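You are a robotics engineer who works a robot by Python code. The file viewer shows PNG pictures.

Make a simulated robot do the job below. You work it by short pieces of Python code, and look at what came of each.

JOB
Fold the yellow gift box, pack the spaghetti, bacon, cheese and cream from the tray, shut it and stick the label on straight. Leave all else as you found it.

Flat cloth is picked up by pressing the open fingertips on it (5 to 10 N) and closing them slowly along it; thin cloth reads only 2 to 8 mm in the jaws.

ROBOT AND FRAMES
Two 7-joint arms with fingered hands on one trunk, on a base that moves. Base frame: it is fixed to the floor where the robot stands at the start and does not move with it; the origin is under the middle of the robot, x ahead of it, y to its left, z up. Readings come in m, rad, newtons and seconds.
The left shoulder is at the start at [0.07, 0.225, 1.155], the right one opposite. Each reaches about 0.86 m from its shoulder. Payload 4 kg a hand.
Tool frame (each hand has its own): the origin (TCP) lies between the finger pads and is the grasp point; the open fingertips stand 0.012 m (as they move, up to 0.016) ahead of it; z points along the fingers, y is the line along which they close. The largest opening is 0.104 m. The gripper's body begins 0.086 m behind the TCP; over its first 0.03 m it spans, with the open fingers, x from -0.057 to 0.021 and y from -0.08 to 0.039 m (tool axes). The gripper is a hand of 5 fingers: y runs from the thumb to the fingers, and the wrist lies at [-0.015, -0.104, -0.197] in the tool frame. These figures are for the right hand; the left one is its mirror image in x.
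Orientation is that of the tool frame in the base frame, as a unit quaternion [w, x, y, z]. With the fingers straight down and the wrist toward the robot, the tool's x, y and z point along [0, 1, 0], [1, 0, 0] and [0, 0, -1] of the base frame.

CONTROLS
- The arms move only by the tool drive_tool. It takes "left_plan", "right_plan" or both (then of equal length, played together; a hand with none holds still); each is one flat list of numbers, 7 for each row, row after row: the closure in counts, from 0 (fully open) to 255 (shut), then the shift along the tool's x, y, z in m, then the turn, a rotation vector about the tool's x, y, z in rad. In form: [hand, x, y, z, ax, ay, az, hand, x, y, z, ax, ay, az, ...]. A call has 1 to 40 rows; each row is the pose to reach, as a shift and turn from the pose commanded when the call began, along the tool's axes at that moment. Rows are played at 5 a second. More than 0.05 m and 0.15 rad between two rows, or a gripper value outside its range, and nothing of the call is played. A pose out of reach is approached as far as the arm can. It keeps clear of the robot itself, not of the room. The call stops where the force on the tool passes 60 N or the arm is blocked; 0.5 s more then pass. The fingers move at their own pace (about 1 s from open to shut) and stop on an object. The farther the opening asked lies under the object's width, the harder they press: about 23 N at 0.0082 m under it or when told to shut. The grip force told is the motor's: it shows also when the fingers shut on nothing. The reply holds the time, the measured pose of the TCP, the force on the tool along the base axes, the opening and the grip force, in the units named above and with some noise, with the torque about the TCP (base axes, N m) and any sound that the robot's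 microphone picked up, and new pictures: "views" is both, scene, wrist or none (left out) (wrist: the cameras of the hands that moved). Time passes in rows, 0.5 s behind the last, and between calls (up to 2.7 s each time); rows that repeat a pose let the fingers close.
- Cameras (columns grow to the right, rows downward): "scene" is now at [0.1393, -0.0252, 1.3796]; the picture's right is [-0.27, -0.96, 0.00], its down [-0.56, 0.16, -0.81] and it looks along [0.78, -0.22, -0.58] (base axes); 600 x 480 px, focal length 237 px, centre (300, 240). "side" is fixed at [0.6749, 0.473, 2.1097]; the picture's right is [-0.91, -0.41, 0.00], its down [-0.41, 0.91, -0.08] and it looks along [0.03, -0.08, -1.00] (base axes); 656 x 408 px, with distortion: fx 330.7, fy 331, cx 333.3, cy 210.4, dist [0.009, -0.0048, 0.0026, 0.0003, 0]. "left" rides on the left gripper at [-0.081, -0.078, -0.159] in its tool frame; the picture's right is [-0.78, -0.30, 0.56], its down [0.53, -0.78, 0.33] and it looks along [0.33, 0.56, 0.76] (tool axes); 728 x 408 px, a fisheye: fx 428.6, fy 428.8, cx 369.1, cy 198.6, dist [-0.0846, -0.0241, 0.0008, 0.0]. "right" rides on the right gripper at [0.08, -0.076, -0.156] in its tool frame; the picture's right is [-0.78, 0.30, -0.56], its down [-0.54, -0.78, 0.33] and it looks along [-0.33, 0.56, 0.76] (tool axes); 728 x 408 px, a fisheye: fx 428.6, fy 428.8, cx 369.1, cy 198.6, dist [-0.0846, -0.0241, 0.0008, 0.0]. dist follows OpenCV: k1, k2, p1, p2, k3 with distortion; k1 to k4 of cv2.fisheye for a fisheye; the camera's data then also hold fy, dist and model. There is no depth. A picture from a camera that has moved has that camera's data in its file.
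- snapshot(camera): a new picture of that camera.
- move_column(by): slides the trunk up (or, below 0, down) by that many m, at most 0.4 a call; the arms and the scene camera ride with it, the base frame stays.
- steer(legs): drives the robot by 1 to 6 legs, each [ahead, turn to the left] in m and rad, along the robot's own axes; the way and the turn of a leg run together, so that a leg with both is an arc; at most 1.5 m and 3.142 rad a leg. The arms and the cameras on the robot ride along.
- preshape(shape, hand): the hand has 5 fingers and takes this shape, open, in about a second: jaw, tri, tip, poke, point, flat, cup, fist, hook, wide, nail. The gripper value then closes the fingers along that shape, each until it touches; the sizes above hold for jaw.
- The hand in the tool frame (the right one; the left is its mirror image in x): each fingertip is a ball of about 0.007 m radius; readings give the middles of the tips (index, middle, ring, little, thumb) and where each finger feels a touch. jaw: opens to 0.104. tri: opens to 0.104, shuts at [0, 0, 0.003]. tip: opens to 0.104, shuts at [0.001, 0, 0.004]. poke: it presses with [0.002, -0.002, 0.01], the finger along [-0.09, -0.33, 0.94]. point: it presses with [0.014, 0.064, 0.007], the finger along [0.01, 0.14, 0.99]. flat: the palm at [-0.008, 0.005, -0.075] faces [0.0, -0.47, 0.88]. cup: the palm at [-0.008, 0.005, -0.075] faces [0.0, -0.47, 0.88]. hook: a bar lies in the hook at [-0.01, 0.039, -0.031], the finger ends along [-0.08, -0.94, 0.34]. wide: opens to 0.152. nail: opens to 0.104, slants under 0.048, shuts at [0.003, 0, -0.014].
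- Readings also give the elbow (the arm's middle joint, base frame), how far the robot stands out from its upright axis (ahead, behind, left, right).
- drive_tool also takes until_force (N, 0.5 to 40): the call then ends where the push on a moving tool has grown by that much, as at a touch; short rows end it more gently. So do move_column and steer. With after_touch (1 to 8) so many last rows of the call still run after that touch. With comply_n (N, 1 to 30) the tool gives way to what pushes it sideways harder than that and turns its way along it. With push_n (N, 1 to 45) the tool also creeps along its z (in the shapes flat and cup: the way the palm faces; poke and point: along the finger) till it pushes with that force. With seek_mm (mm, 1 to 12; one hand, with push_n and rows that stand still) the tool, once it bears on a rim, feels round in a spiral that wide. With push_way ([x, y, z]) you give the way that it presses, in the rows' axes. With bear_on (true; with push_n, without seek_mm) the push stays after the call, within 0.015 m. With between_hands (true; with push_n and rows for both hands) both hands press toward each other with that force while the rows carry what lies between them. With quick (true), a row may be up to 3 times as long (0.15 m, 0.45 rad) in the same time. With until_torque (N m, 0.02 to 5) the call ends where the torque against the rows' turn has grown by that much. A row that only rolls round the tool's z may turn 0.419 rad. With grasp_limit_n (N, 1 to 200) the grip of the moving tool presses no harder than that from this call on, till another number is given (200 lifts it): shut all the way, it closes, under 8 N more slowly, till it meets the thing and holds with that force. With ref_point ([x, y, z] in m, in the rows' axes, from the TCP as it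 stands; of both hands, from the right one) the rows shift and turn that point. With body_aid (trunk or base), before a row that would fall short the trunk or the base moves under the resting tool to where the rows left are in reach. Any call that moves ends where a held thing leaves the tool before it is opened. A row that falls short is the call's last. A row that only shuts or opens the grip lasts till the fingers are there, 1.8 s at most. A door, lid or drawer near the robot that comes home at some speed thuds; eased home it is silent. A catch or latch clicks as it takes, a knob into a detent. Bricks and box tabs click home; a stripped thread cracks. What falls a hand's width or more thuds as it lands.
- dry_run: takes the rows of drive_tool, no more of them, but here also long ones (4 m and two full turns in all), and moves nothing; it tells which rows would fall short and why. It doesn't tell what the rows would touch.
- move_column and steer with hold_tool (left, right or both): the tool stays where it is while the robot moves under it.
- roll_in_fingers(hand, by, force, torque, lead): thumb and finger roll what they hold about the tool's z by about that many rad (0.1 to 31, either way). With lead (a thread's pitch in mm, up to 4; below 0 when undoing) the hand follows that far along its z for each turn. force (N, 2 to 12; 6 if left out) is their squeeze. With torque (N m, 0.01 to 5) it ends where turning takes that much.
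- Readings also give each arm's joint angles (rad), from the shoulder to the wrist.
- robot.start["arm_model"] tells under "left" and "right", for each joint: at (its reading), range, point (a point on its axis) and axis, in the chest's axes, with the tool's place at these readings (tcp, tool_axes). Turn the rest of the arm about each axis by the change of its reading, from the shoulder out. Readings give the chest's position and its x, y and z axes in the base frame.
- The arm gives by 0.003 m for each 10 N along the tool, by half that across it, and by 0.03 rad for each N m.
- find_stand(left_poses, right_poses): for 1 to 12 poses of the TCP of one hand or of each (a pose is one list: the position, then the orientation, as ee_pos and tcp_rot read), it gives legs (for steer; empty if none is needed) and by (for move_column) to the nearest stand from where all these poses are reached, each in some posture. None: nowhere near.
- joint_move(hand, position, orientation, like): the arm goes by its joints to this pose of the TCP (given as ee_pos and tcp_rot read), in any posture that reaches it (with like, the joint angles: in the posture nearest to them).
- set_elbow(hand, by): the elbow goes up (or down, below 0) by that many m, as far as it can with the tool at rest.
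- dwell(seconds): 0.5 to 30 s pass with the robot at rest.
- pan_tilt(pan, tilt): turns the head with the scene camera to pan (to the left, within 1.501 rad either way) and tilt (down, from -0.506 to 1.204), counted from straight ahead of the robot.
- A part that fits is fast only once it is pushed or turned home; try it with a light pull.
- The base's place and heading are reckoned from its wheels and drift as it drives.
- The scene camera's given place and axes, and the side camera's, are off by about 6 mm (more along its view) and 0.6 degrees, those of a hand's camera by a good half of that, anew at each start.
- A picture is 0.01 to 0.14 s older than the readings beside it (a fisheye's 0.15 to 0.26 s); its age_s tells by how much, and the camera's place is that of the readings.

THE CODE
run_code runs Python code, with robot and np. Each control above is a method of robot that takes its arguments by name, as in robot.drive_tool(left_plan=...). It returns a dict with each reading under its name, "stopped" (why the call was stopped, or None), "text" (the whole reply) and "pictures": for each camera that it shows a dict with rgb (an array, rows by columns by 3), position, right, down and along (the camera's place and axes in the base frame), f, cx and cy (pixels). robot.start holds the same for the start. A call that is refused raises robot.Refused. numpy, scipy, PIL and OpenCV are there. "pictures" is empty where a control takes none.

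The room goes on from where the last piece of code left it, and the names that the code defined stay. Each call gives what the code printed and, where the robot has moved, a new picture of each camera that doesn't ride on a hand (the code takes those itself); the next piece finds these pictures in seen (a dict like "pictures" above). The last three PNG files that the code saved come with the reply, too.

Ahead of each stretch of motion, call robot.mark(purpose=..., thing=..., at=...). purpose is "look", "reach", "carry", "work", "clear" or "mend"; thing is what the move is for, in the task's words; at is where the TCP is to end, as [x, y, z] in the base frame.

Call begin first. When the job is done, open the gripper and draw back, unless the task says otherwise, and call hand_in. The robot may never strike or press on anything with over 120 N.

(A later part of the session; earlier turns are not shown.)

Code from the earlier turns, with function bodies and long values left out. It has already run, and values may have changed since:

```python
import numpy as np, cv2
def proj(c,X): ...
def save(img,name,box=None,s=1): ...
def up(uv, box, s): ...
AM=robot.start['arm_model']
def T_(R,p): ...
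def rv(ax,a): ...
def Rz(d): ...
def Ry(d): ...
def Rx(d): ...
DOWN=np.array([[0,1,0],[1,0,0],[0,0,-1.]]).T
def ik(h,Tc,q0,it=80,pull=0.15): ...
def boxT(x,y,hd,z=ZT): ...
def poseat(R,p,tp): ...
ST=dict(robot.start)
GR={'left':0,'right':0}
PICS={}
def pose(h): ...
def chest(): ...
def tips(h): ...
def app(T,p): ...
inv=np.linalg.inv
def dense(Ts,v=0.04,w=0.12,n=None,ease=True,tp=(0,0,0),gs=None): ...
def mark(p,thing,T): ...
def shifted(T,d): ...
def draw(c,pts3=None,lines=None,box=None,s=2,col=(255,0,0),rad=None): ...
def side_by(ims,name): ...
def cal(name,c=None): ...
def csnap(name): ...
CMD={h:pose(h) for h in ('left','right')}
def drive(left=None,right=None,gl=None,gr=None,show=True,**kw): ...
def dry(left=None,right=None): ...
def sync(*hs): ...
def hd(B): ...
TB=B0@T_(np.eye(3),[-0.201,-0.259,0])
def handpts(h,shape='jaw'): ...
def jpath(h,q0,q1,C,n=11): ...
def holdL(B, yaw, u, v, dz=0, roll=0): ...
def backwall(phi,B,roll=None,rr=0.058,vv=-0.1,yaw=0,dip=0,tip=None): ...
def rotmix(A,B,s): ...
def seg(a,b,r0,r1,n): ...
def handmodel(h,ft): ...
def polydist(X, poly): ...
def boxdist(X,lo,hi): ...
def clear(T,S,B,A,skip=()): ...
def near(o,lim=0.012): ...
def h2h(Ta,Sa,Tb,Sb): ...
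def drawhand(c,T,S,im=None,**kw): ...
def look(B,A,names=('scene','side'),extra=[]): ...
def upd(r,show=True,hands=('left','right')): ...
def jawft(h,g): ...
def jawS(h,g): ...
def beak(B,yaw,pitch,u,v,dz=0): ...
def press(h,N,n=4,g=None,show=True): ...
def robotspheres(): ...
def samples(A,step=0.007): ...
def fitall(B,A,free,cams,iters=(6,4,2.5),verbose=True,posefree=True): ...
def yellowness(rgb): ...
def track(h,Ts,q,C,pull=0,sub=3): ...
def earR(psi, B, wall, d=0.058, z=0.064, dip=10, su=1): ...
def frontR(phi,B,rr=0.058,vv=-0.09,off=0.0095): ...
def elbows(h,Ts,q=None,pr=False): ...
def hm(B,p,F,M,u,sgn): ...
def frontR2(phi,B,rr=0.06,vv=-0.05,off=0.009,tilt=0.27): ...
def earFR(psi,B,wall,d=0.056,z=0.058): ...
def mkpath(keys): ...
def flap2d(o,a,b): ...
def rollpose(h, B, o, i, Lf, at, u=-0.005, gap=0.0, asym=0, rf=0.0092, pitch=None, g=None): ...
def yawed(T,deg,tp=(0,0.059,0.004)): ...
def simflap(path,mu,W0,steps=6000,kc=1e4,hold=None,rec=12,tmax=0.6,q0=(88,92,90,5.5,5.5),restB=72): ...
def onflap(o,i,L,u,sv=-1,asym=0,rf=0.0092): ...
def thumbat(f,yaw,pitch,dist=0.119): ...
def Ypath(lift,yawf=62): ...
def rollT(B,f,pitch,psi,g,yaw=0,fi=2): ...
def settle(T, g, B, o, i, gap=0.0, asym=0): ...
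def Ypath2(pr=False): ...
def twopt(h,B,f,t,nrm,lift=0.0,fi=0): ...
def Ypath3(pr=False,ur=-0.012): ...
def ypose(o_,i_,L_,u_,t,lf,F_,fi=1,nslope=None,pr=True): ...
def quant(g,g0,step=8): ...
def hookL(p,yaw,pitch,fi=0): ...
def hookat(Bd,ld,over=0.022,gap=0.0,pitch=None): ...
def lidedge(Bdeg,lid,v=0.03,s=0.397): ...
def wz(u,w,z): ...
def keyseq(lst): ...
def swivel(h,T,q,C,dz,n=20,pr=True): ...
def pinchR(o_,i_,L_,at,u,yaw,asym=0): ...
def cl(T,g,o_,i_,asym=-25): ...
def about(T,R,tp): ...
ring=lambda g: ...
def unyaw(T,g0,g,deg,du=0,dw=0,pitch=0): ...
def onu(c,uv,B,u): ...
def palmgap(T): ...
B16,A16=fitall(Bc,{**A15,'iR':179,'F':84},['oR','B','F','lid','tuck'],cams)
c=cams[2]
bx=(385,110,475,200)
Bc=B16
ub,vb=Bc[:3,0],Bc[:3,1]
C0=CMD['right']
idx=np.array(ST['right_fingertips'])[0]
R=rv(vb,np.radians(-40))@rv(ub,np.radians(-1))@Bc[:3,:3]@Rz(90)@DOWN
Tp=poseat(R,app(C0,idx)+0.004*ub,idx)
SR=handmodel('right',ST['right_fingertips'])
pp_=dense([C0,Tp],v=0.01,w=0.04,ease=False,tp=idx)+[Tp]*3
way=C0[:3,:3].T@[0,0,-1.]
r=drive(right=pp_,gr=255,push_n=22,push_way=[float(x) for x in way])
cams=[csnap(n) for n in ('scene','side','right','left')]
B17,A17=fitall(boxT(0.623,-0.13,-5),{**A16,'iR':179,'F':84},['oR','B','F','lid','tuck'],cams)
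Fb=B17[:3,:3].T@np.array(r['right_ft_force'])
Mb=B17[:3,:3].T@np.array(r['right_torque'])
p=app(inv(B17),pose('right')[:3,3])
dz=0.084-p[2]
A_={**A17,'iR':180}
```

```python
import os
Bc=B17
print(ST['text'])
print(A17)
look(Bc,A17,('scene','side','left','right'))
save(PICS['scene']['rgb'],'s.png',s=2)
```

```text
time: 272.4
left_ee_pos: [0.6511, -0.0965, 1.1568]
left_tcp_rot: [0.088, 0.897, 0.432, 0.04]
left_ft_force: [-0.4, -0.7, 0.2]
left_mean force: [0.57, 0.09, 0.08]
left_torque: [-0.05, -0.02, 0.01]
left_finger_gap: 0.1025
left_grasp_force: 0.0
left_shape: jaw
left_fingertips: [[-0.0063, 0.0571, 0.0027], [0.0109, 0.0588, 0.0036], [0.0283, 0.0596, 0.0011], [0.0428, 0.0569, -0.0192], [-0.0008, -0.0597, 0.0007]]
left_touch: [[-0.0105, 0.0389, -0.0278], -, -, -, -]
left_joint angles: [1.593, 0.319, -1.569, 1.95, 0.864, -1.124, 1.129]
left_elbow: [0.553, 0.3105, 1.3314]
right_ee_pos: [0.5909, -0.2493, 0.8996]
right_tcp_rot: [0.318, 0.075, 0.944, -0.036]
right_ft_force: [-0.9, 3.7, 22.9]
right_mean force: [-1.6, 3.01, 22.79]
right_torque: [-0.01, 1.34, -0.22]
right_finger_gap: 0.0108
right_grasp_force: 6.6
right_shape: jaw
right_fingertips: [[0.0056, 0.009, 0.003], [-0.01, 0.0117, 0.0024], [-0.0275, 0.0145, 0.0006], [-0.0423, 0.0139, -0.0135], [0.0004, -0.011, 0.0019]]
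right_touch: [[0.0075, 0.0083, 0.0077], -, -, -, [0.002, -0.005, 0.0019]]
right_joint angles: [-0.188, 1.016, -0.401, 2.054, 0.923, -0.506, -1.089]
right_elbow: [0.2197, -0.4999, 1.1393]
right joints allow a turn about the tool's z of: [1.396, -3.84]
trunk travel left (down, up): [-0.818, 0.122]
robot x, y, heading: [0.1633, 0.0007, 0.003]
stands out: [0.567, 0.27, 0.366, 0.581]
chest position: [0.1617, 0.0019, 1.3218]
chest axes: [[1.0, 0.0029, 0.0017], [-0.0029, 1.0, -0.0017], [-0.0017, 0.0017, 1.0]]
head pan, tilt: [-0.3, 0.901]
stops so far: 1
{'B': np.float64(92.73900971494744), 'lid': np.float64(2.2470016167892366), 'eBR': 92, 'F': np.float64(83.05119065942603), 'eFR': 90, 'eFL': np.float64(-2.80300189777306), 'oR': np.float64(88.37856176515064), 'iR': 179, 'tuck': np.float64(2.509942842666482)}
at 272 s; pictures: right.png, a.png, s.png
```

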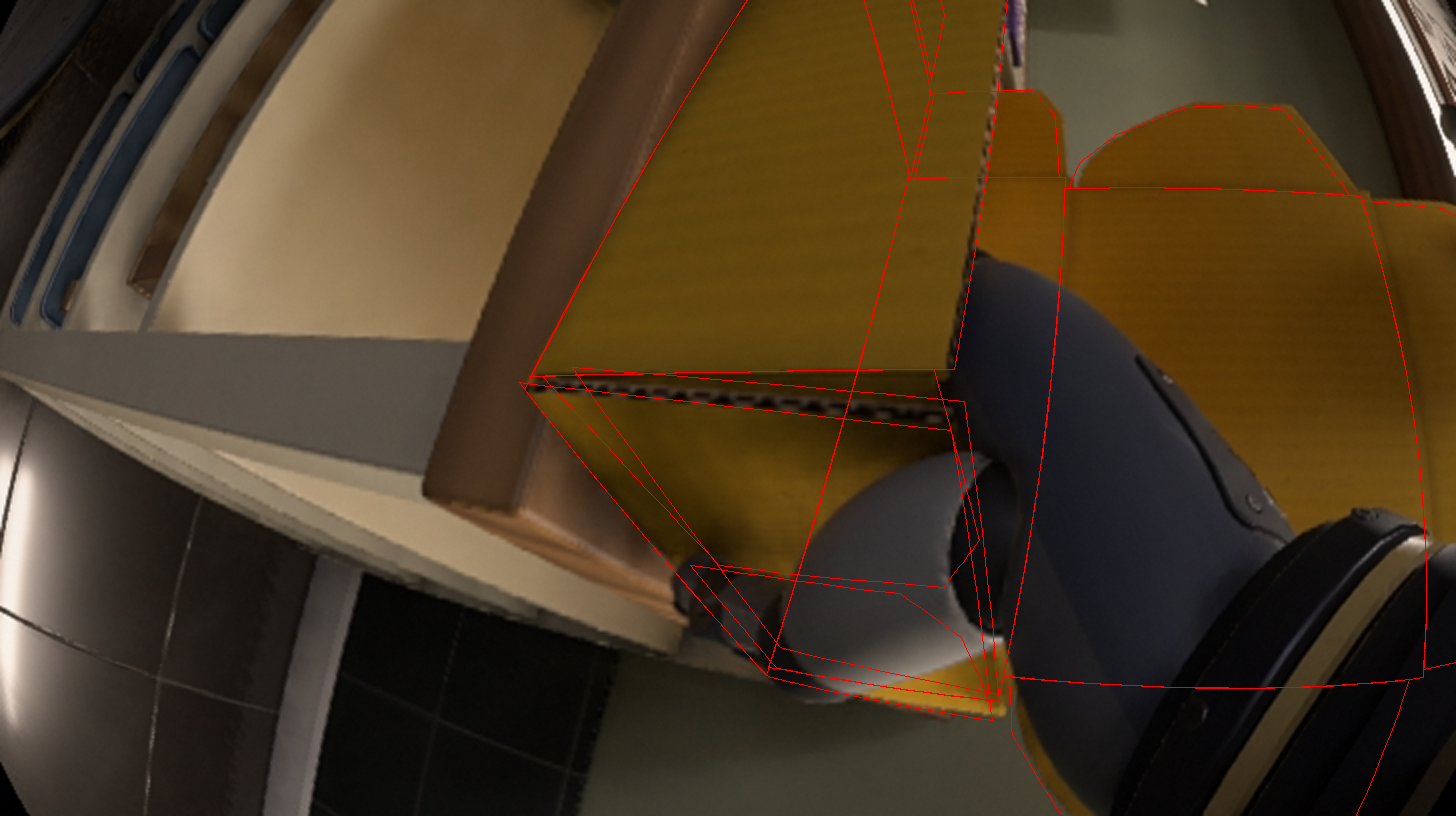

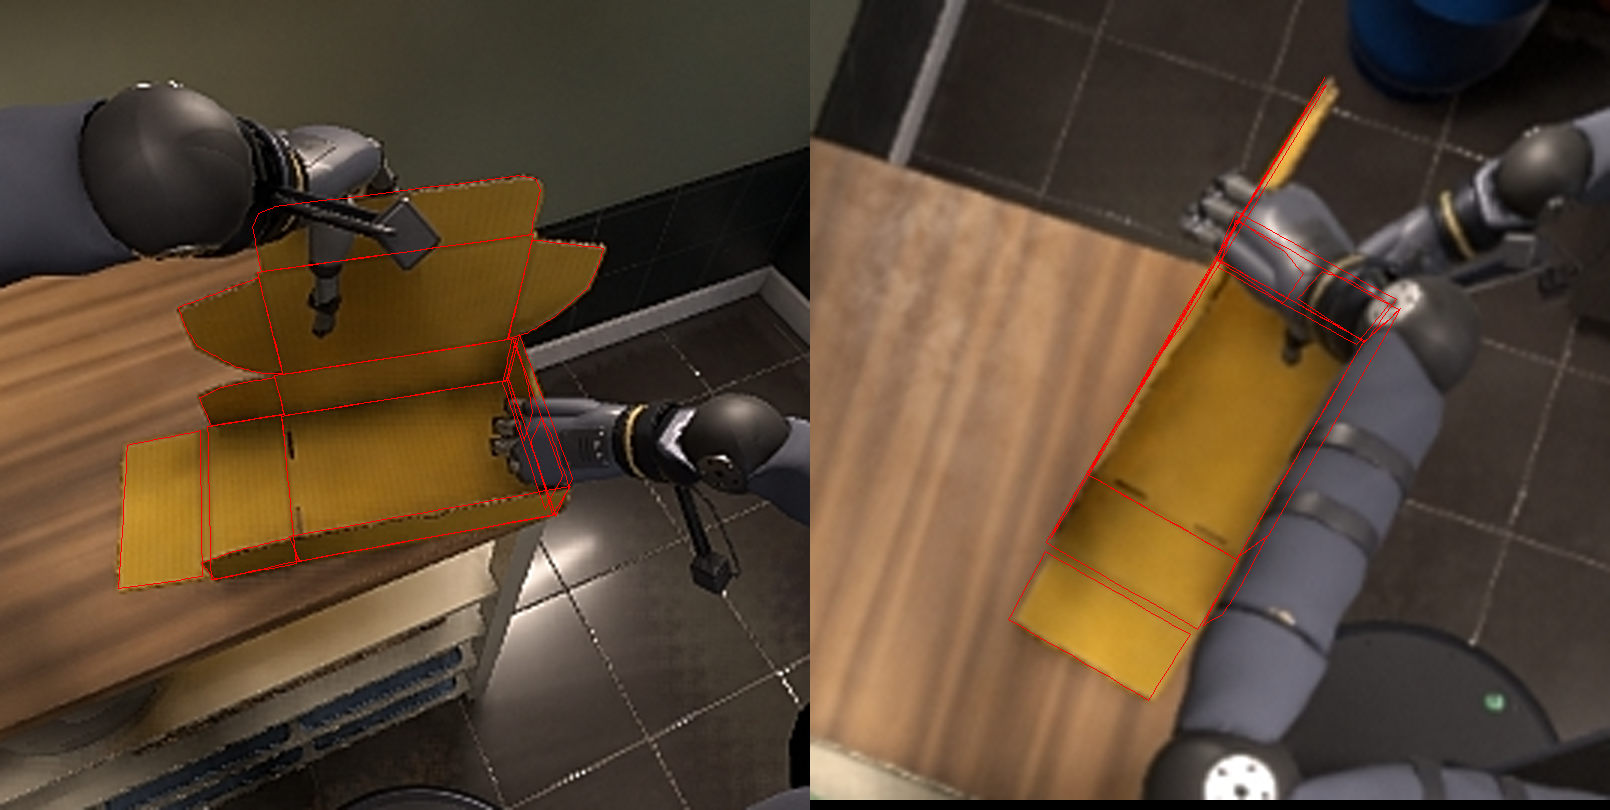

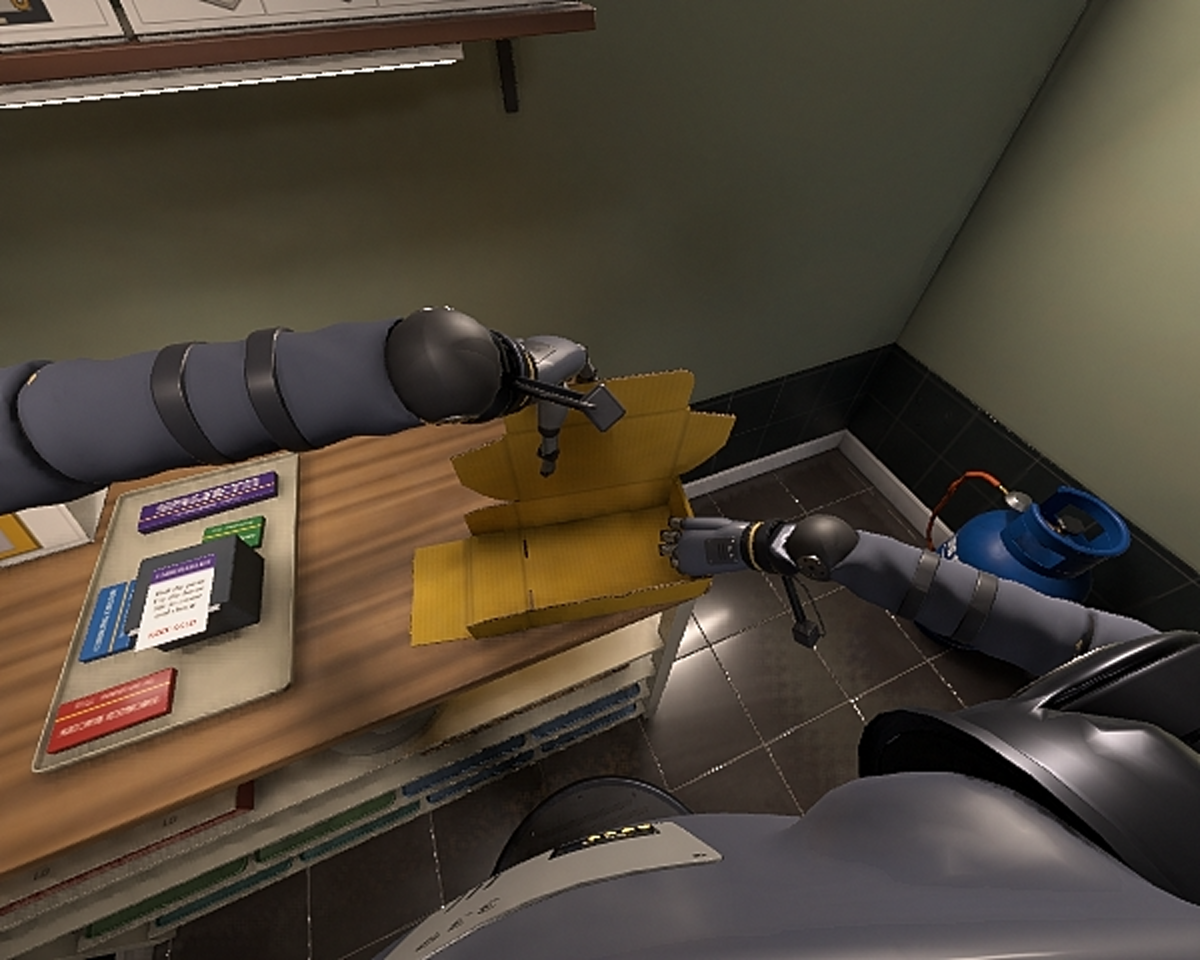

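View /workdir/runs/start0/left.png

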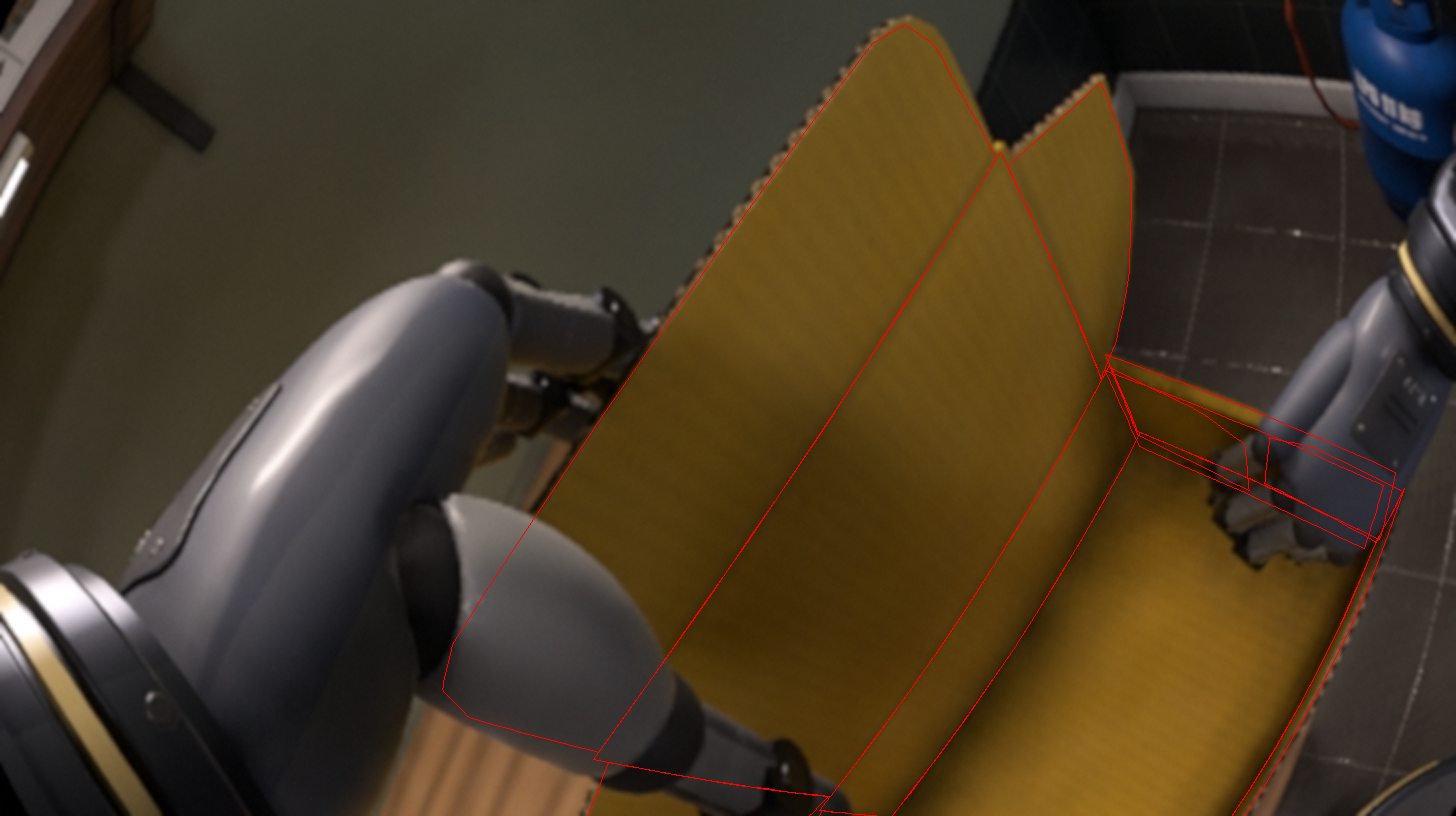

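```python
c=cal('left',PICS['left'])
u,v=proj(c,app(Bc,[0.0,-0.115,0.04])); print(u,v)
x0=int(np.clip(u-110,0,728-220)); y0=int(np.clip(v-80,0,408-160))
g=(np.clip(PICS['left']['rgb']/255.,0,1)**0.65*255).astype(np.uint8)
save(g,'l.png',(x0,y0,x0+220,y0+160),6)
g=(np.clip(PICS['right']['rgb']/255.,0,1)**0.6*255).astype(np.uint8)
save(g,'r.png',(230,130,560,400),4)
print(os.getcwd())
```

```text
623.1916302691136 235.41731817215808
/workdir/runs/start0
at 272 s; pictures: l.png, r.png
```

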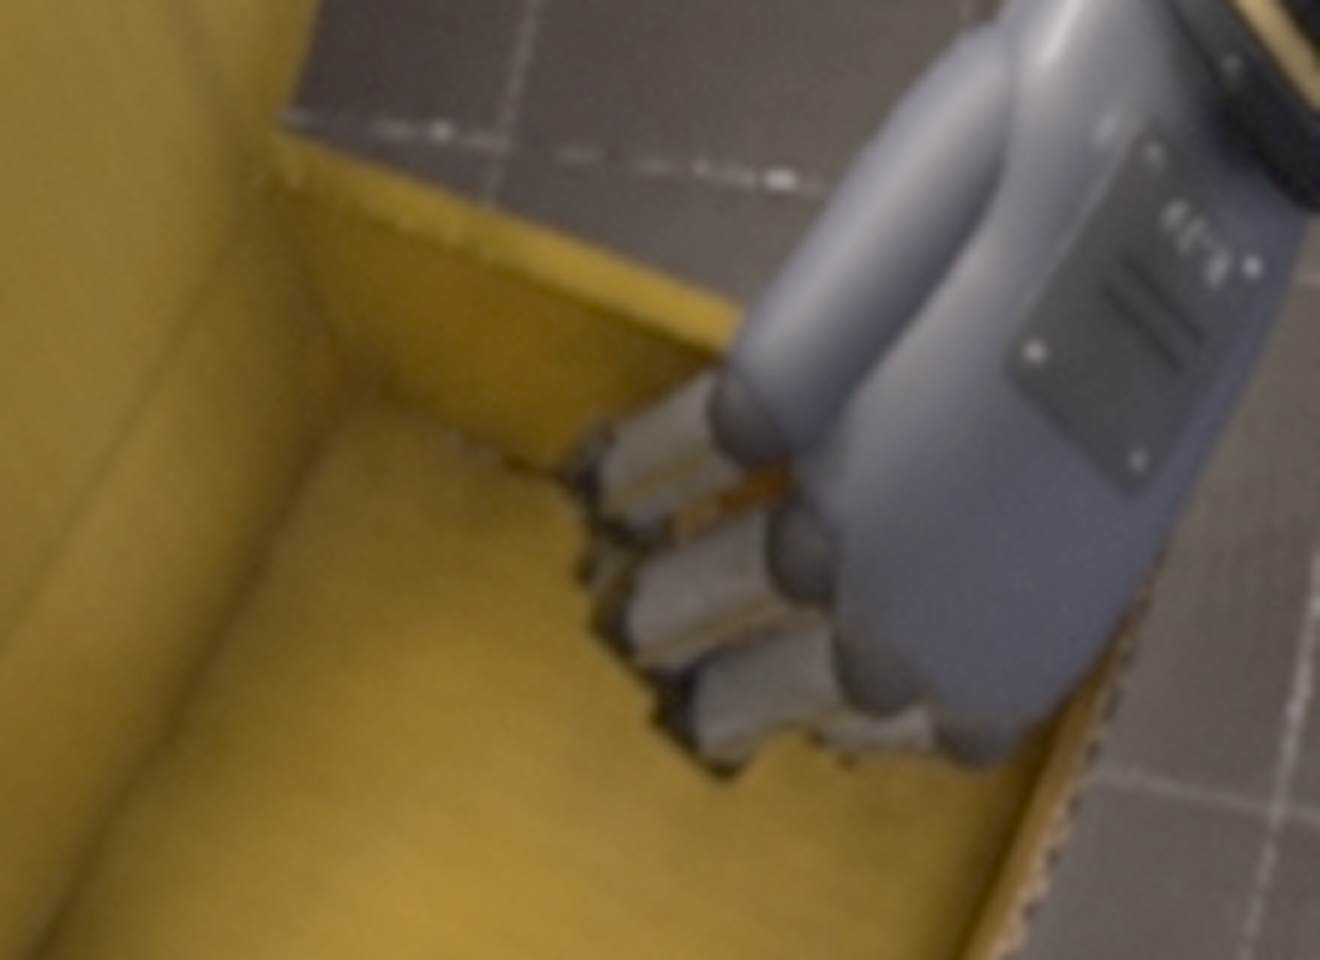

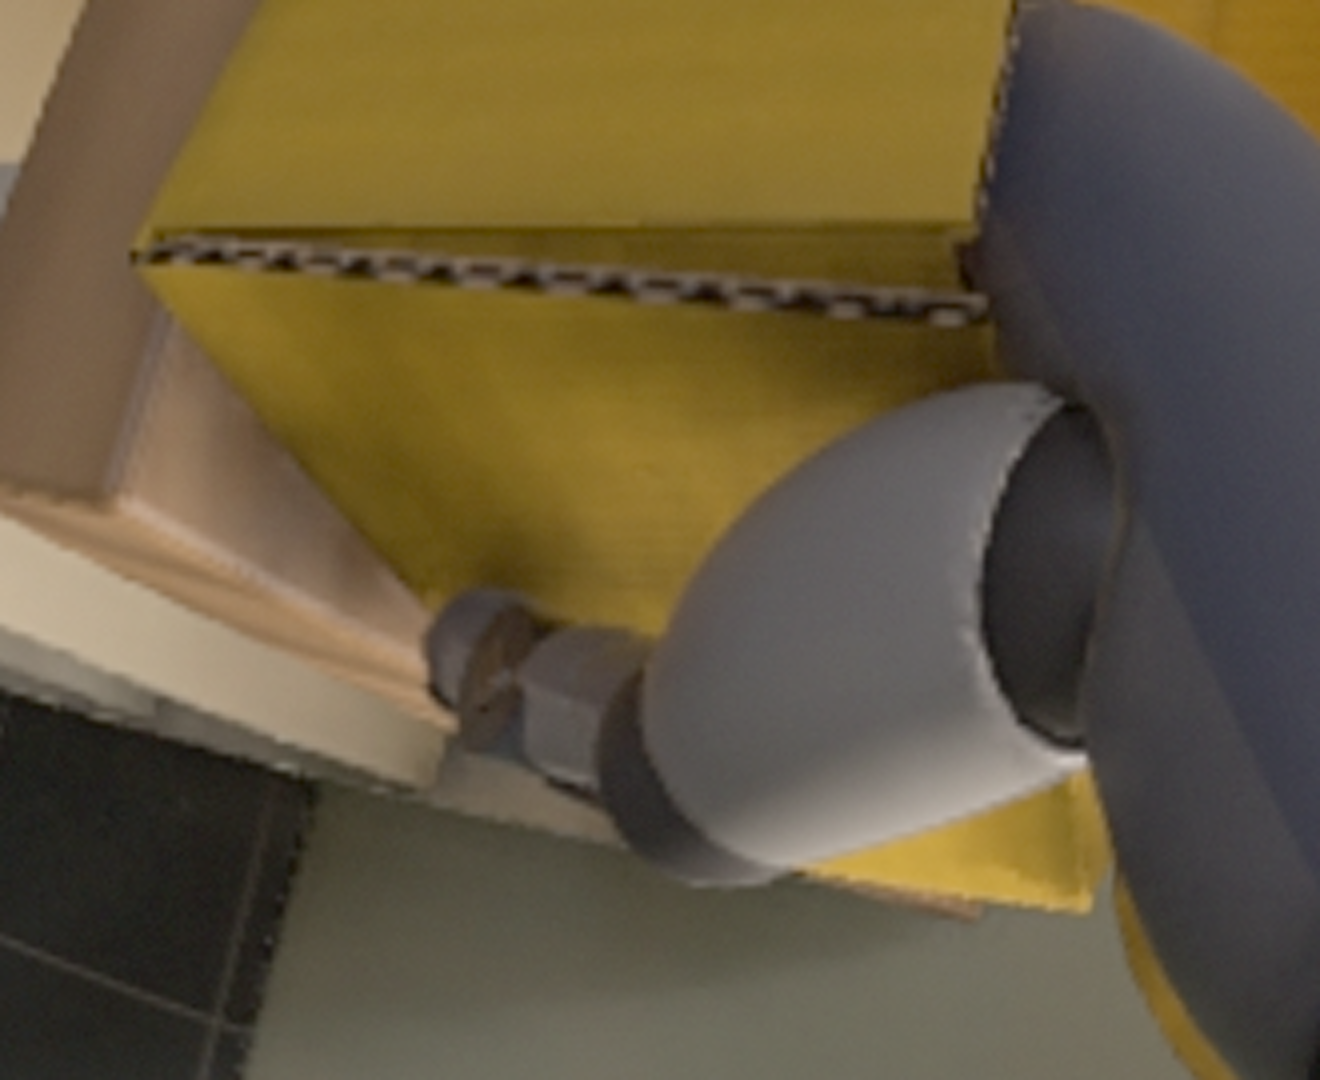

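```python
A17={k:float(v) for k,v in A17.items()}
Bi=inv(Bc)
print('L tips box',app(Bi,tips('left')).round(3)); print('R tips box',app(Bi,tips('right')).round(3))
print('CMD-meas',(CMD['right'][:3,3]-pose('right')[:3,3]).round(4),(CMD['left'][:3,3]-pose('left')[:3,3]).round(4), GR)
SR=handmodel('right',ST['right_fingertips']); TR=pose('right')
print(np.array(AM['left']['range']).round(2).tolist())
ftc=jawft('left',255); print(ftc)
for yaw in (-90,-78):
  for pitch in (8,18):
    for u in (0.016,0.024):
        R=Rx(-pitch)@Rz(yaw)@DOWN
        T=Bc@poseat(R,[u,-0.1195,0.094],(ftc[0]+ftc[1])/2)
        S=jawS('left',255)
        q,e,m=ik('left',inv(chest())@T,np.array(ST['left_joint angles']),60,0.02)
        print(yaw,pitch,u,'h2h %.3f'%h2h(T,S,TR,SR),near(clear(T,S,Bc,{**A17,'B':90,'lid':0})),q.round(2),round(e,4),round(m,2))
```

```text
L tips box [[ 0.073  0.003  0.285]
 [ 0.083  0.017  0.284]
 [ 0.093  0.031  0.287]
 [ 0.095  0.047  0.306]
 [-0.022  0.069  0.264]]
R tips box [[-0.017 -0.111  0.013]
 [-0.004 -0.109  0.023]
 [ 0.008 -0.107  0.035]
 [ 0.012 -0.107  0.055]
 [-0.014 -0.131  0.018]]
CMD-meas [0. 0. 0.] [ 0.0033 -0.0029  0.0007] {'left': 0.0, 'right': 255.0}
[[-1.15, 2.97], [-0.4, 2.57], [-2.57, 2.57], [0.03, 2.51], [-2.86, 2.86], [-2.01, 2.01], [-3.0, 3.0]]
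[[-0.006  0.007  0.004]
 [ 0.011  0.007  0.004]
 [ 0.027  0.008  0.   ]
 [ 0.042  0.01  -0.012]
 [-0.    -0.008  0.003]]
-90 8 0.016 h2h 0.011 tuck:2(60) iR:5(0) oR:8(0) dR:9(53) lid:9(53) eBR:11(9) [ 1.26 -0.12 -1.67  1.11  1.79 -0.7  -0.67] 0.0 0.28
-90 8 0.024 h2h 0.017 tuck:-6(60) dR:1(53) lid:1(53) iR:5(0) oR:8(0) eBR:11(9) [ 1.25 -0.13 -1.65  1.06  1.8  -0.72 -0.71] 0.0 0.27
-90 18 0.016 h2h 0.010 tuck:3(60) iR:5(0) lid:5(60) oR:8(0) eBR:11(9) [ 1.66 -0.29 -2.45  1.15  0.72  0.43  1.09] 0.0 0.11
-90 18 0.024 h2h 0.015 tuck:-5(60) lid:-3(60) iR:5(0) dR:5(53) oR:8(0) eBR:11(9) [ 1.15 -0.06 -1.58  1.11  1.9  -0.63 -0.9 ] 0.0 0.35
-78 8 0.016 h2h 0.010 iR:5(9) oR:7(0) lid:8(53) dR:8(53) eBR:11(9) [ 1.33 -0.1  -1.79  1.23  1.6  -0.54 -0.22] 0.0 0.3
-78 8 0.024 h2h 0.015 lid:-0(53) dR:1(53) iR:5(9) oR:7(0) eBR:11(9) [ 1.32 -0.11 -1.77  1.19  1.62 -0.56 -0.27] 0.0 0.29
-78 18 0.016 h2h 0.008 iR:5(9) oR:7(0) lid:8(53) dR:11(31) eBR:11(9) [ 1.67 -0.25 -2.41  1.26  1.03  0.24  0.92] 0.0 0.15
-78 18 0.024 h2h 0.014 lid:-0(53) dR:3(31) iR:5(9) oR:7(0) eBR:10(9) [ 1.67 -0.27 -2.43  1.23  0.99  0.27  0.98] 0.0 0.13
at 272 s; pictures: none, as the robot has not moved
```

```python
tpS=(ftc[0]+ftc[1])/2
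def spineL(z,u=0.017,v=-0.1192,yaw=-76,pitch=12): return Bc@poseat(Rz(yaw+90)@Rx(-pitch)@Rz(-90)@DOWN,[u,v,z],tpS)
L0=CMD['left']; P4=spineL(0.096)
P1=shifted(L0,Bc[:3,:3]@[0.006,0,0.047])
P2=T_(rotmix(L0,P4,0.3)[:3,:3] if np.shape(rotmix(L0,P4,0.3))==(4,4) else rotmix(L0[:3,:3],P4[:3,:3],0.3),app(Bc,[-0.005,-0.005,0.325]))
P3=shifted(P4,Bc[:3,:3]@[-0.008,0.02,0.085])
Ls,gs=dense([L0,P1,P2,P3,P4],v=0.035,w=0.12,gs=[0,0,140,255,255])
gs=quant(gs,0)
for T,g in zip(Ls,gs):
    S=jawS('left',g); print(app(Bi,T[:3,3]).round(3),g,'h2h %.3f'%h2h(T,S,TR,SR),near(clear(T,S,Bc,A17),0.015))
dry(left=Ls); elbows('left',Ls,pr=False)
```

```text
[0.036 0.036 0.297] 0 h2h 0.217 
[0.038 0.036 0.323] 0 h2h 0.235 
[0.021 0.024 0.325] 58 h2h 0.226 tuck:9(0)
[-0.004 -0.001  0.325] 126 h2h 0.204 tuck:14(18)
[-0.003 -0.019  0.319] 158 h2h 0.192 tuck:13(18)
[-0.001 -0.039  0.297] 180 h2h 0.165 tuck:0(27)
[ 0.001 -0.058  0.265] 203 h2h 0.130 tuck:-4(30)
[ 0.003 -0.075  0.228] 225 h2h 0.094 tuck:-2(31) lid:9(27)
[ 0.004 -0.089  0.193] 255 h2h 0.061 tuck:-3(53) lid:4(31)
[ 0.006 -0.099  0.163] 255 h2h 0.036 tuck:-1(53) lid:3(31) dR:6(31)
[ 0.009 -0.107  0.131] 255 h2h 0.021 lid:-1(53) dR:3(31) tuck:5(53)
[ 0.012 -0.111  0.108] 255 h2h 0.013 lid:-2(53) dR:2(31)
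[ 0.013 -0.112  0.098] 255 h2h 0.010 lid:-2(53) dR:2(31) iR:7(0) oR:9(0)
dry: every row is in reach
left fingertips at the last pose, as now bent (base frame): [[0.62, -0.301, 0.988], [0.637, -0.301, 0.987], [0.654, -0.3, 0.99], [0.668, -0.291, 1.009], [0.611, -0.187, 0.965]]
left elbow end [0.542 0.194 1.216] forearm-table [402, 417, 416, 416, 409, 394, 374, 352, 316, 285, 254, 231, 221] q [ 1.25 -0.04 -1.71  1.3   1.36 -0.52 -0.09] m 0.36
at 272 s; pictures: scene, side
```

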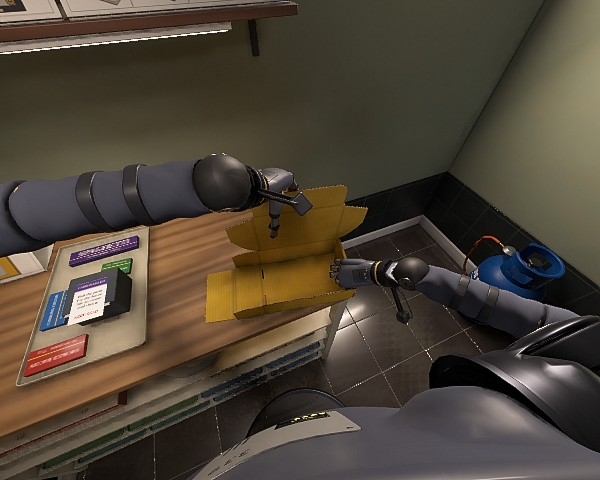

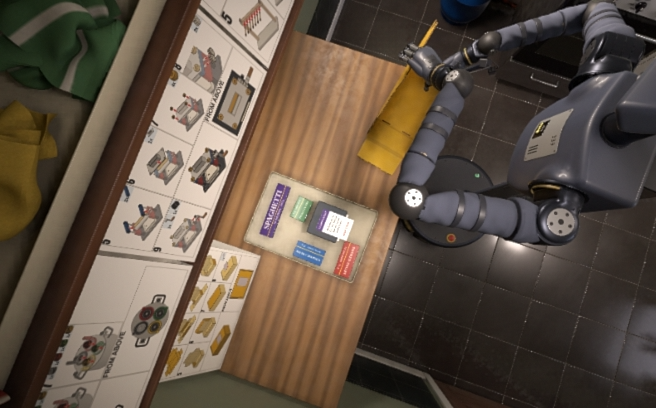

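```python
def spineL(z,u=0.016,v=-0.1185,yaw=-76,pitch=12,lean=3): return Bc@poseat(Ry(-lean)@Rz(yaw+90)@Rx(-pitch)@Rz(-90)@DOWN,[u,v,z],tpS)
P4=spineL(0.096)
P1=shifted(L0,Bc[:3,:3]@[0.004,0,0.05])
P2=T_(rotmix(L0[:3,:3],P4[:3,:3],0.3),app(Bc,[-0.018,-0.005,0.328]))
P3=shifted(P4,Bc[:3,:3]@[-0.014,0.02,0.10])
Ls,gs=dense([L0,P1,P2,P3,P4],v=0.035,w=0.12,gs=[0,0,140,255,255]); gs=quant(gs,0)
R0_=CMD['right']; R1_=T_(Bc[:3,:3]@Ry(4)@Bc[:3,:3].T@R0_[:3,:3],R0_[:3,3]+Bc[:3,:3]@[-0.0017,0,0.0055])
Rs=dense([R0_,R1_],n=len(Ls))
print([near(clear(T,jawS('left',g),Bc,A17),0.004) for T,g in zip(Ls,gs)])
mark('reach','top of the gift box\'s right side wall',P4)
r=drive(left=Ls,gl=gs,right=Rs,gr=255)
print('L',app(Bi,tips('left')).round(3)); print('R',app(Bi,tips('right')).round(3)); print(ST['right_touch'],ST['left_touch'])
look(Bc,A17,('scene','side','left','right'))
```

```text
['', '', '', '', '', '', '', '', '', '', '', '', 'lid:4(53)']
t 275.5 stopped: None
  left [ 0.6163 -0.2422  0.9789] F [-0.3, -0.2, 0.1] M [0.02, -0.01, 0.03] gap 0.0 gf 3.2 q [ 1.27 -0.03 -1.76  1.35  1.24 -0.47  0.02]
  right [ 0.5914 -0.252   0.8972] F [0.1, 2.1, 7.6] M [-0.01, 0.28, -0.09] gap 0.0107 gf 7.0 q [-0.16  1.02 -0.42  2.05  0.95 -0.54 -1.08]
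  > right_touch: [[0.0068, 0.0085, 0.008], [-0.0112, 0.0065, 0.003], -, -, [0.0013, -0.0036, 0.0022]]
  > left joints allow a turn about the tool's z of: [0.0, 0.0]
  > right joints allow a turn about the tool's z of: [1.396, -1.047]
  > stops so far: 1
  err left [-0.0015  0.0015  0.0002] 0.004
  err right [ 0.0022 -0.0029 -0.0079] 0.034
L [[ 0.005 -0.114  0.094]
 [ 0.021 -0.112  0.096]
 [ 0.038 -0.108  0.101]
 [ 0.051 -0.103  0.113]
 [ 0.009 -0.101  0.093]]
R [[-0.015 -0.113  0.011]
 [-0.004 -0.112  0.02 ]
 [ 0.01  -0.109  0.032]
 [ 0.014 -0.109  0.052]
 [-0.013 -0.133  0.015]]
Traceback (most recent call last):
  File "code128", line 12, in <module>
    print('L',app(Bi,tips('left')).round(3)); print('R',app(Bi,tips('right')).round(3)); print(ST['right_touch'],ST['left_touch'])
                                                                                                                 ~~^^^^^^^^^^^^^^
KeyError: 'left_touch'
at 275 s; pictures: scene, side
```

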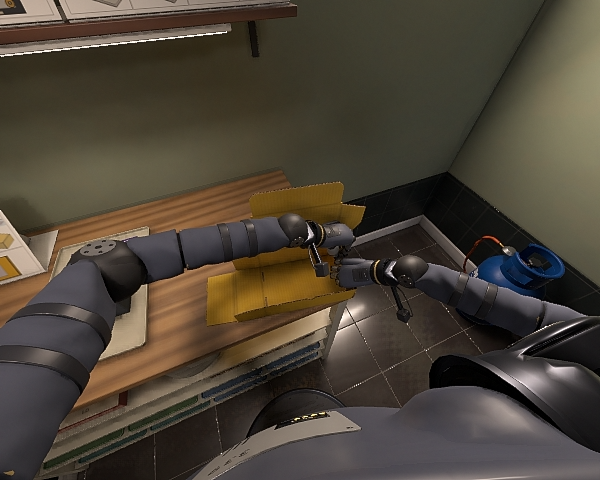

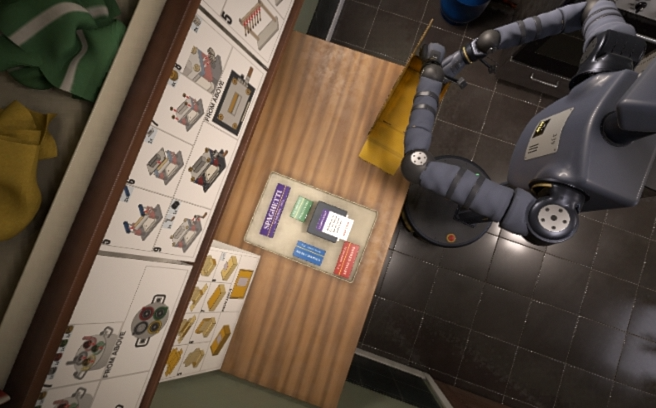

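```python
cams=[csnap(n) for n in ('scene','side','left','right')]
B18,A18=fitall(Bc,A17,['B','lid','F','oR','tuck'],cams)
print(app(inv(B18),tips('left')).round(3)); print(app(inv(B18),tips('right')).round(3))
look(B18,A18,('left','right'))
```

```text
fit [ 0.6172 -0.1316 -5.1513] {'B': (91.8, 0.7), 'lid': (0.1, 1.1), 'F': (81.3, 0.5), 'oR': (88.2, 1.8), 'tuck': (4.3, 0.9)} n [163, 43, 20, 92] med 0.76
[[ 0.004 -0.113  0.094]
 [ 0.02  -0.112  0.096]
 [ 0.037 -0.109  0.101]
 [ 0.05  -0.104  0.113]
 [ 0.009 -0.101  0.093]]
[[-0.016 -0.112  0.011]
 [-0.004 -0.111  0.02 ]
 [ 0.009 -0.109  0.032]
 [ 0.013 -0.109  0.052]
 [-0.014 -0.132  0.015]]
at 275 s; pictures: left.png, right.png
```

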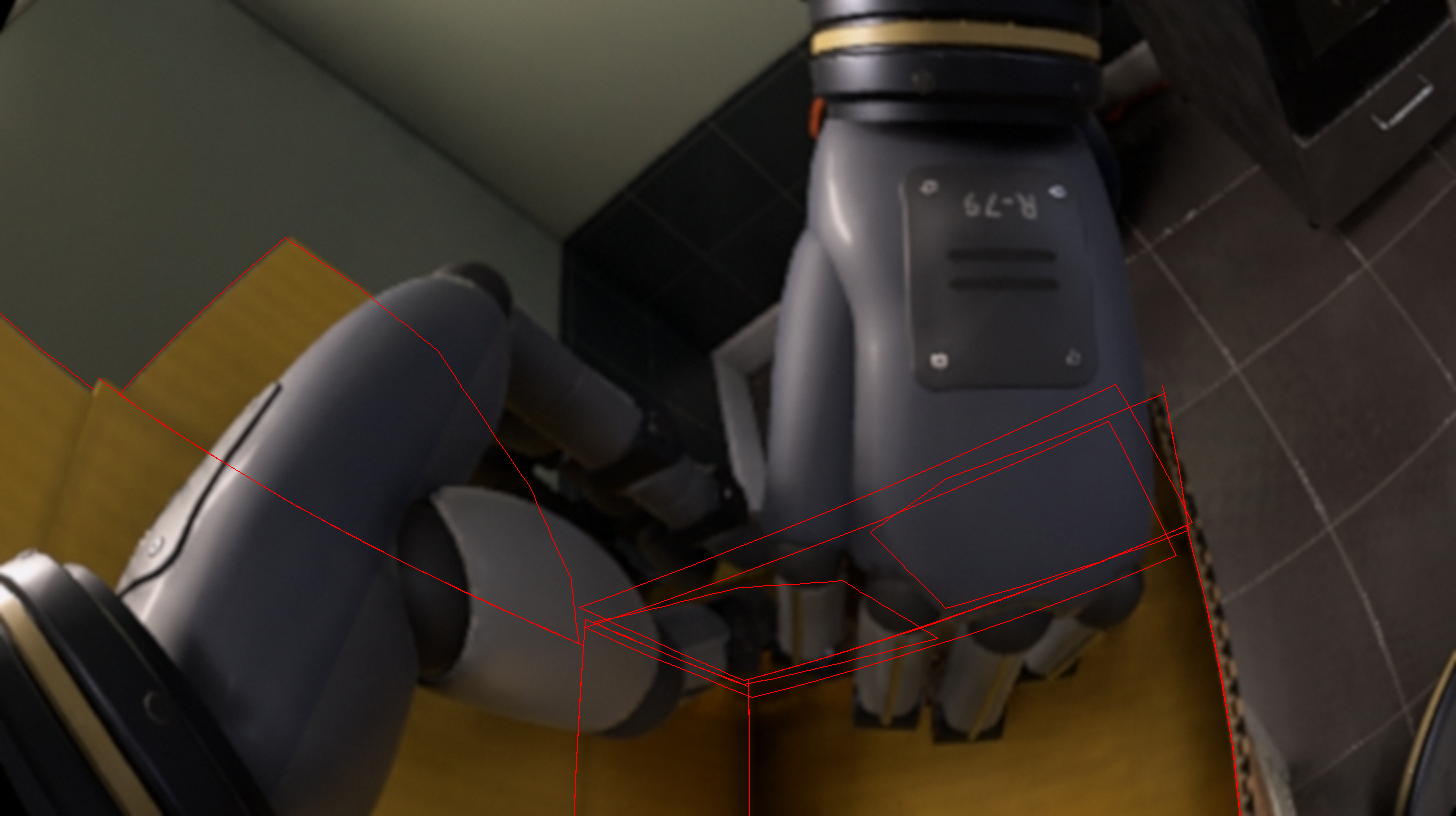

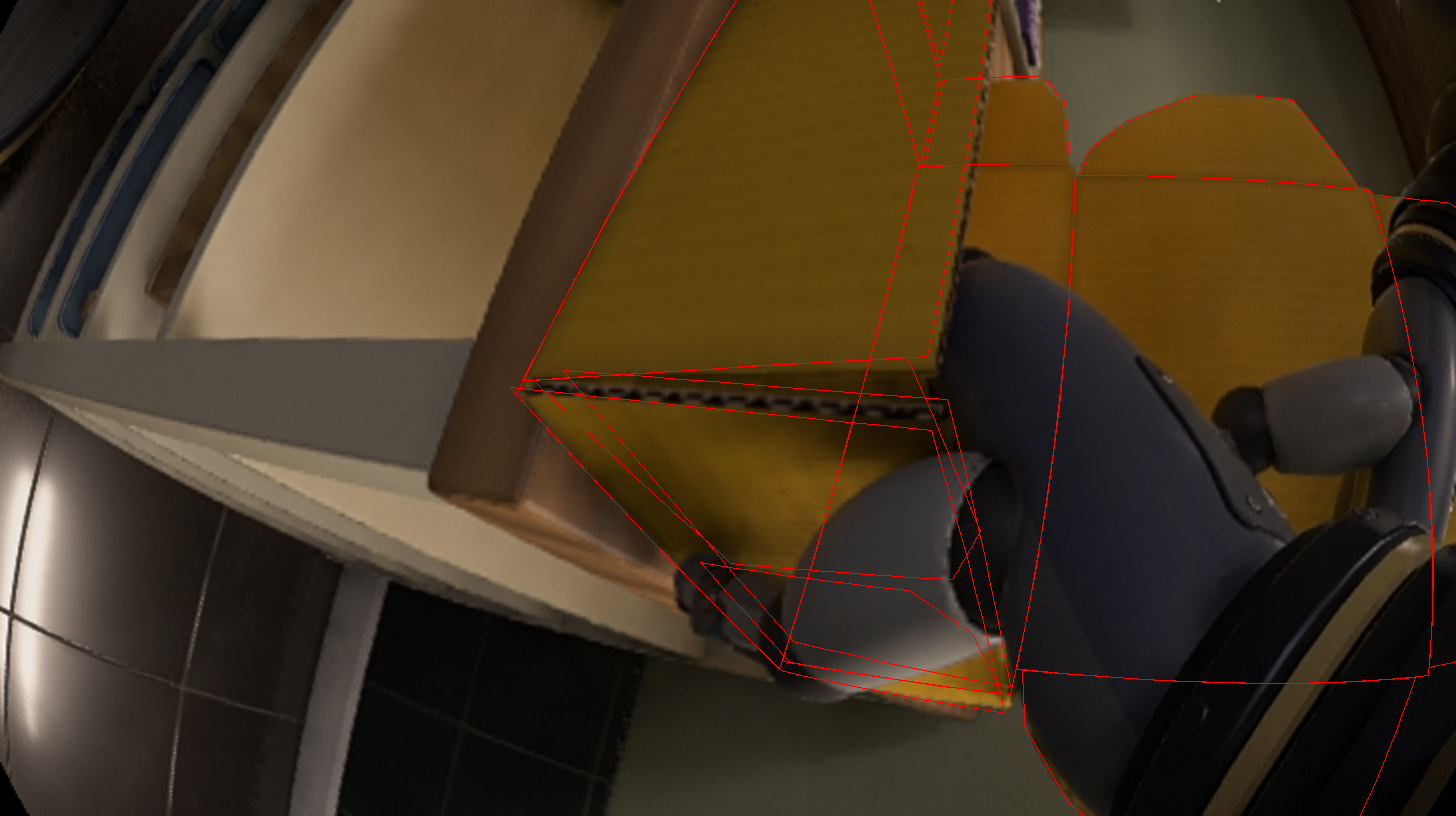

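```python
Bc=B18; Bi=inv(Bc); sync()
Rb=Bc[:3,:3]
R0_=CMD['right']; R1_=T_(Rb@Ry(7)@Rb.T@R0_[:3,:3],R0_[:3,3]+Rb@[0,0.02,0.0025])
L0=CMD['left']; L1=shifted(L0,Rb@[0.008,0.02-0.008,0.0])
SL=handmodel('left',ST['left_fingertips']); SR=handmodel('right',ST['right_fingertips'])
print('h2h now %.4f then %.4f'%(h2h(L0,SL,R0_,SR),h2h(L1,SL,R1_,SR)))
Rm=T_(rotmix(R0_[:3,:3],R1_[:3,:3],0.3),R0_[:3,3]+Rb@[0,0.003,0.0022])
Rs=dense([R0_,Rm,R1_],n=6); Ls=dense([L0,L1],n=6)
mark('carry','gift box',R1_)
r=drive(left=Ls,right=Rs)
cams=[csnap(n) for n in ('scene','side','left','right')]
B19,A19=fitall(shifted(Bc,Rb@[0,0.02,0]),A18,['B','lid','F','oR','tuck'],cams)
print(app(inv(B19),tips('left')).round(3)); print(app(inv(B19),tips('right')).round(3))
look(B19,A19,('left','right'))
```

```text
h2h now 0.0049 then 0.0028
t 277.2 stopped: None
  left [ 0.6252 -0.2329  0.9767] F [-1.0, 0.9, 0.5] M [0.01, -0.01, 0.03] gap 0.0 gf 22.6 q [ 1.28 -0.   -1.76  1.35  1.29 -0.46 -0.03]
  right [ 0.5919 -0.2346  0.8987] F [-0.9, 0.5, 2.5] M [0.05, -0.02, -0.02] gap 0.0094 gf 5.9 q [-0.03  0.98 -0.48  2.03  1.02 -0.7  -1.05]
  > right_touch: [[0.0066, 0.0069, 0.0068], -, -, -, [0.0008, -0.0046, 0.0017]]
  > left joints allow a turn about the tool's z of: [0.0, 0.0]
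  > right joints allow a turn about the tool's z of: [1.396, -0.873]
  > stops so far: 1
  err left [-0.0001 -0.0019 -0.0022] 0.0
  err right [-0.0013 -0.0025 -0.001 ] 0.011
fit [ 0.6194 -0.1141 -5.431 ] {'B': (92.6, 0.6), 'lid': (-2.0, 0.9), 'F': (81.9, 0.9), 'oR': (93.0, 2.6), 'tuck': (5.2, 0.8)} n [152, 65, 20, 108] med 0.54
[[ 0.013 -0.122  0.093]
 [ 0.03  -0.118  0.094]
 [ 0.045 -0.115  0.098]
 [ 0.058 -0.111  0.111]
 [ 0.019 -0.118  0.097]]
[[-0.019 -0.112  0.011]
 [-0.003 -0.11   0.019]
 [ 0.009 -0.109  0.03 ]
 [ 0.016 -0.108  0.049]
 [-0.016 -0.133  0.015]]
at 277 s; pictures: scene, side, left.png, right.png
```

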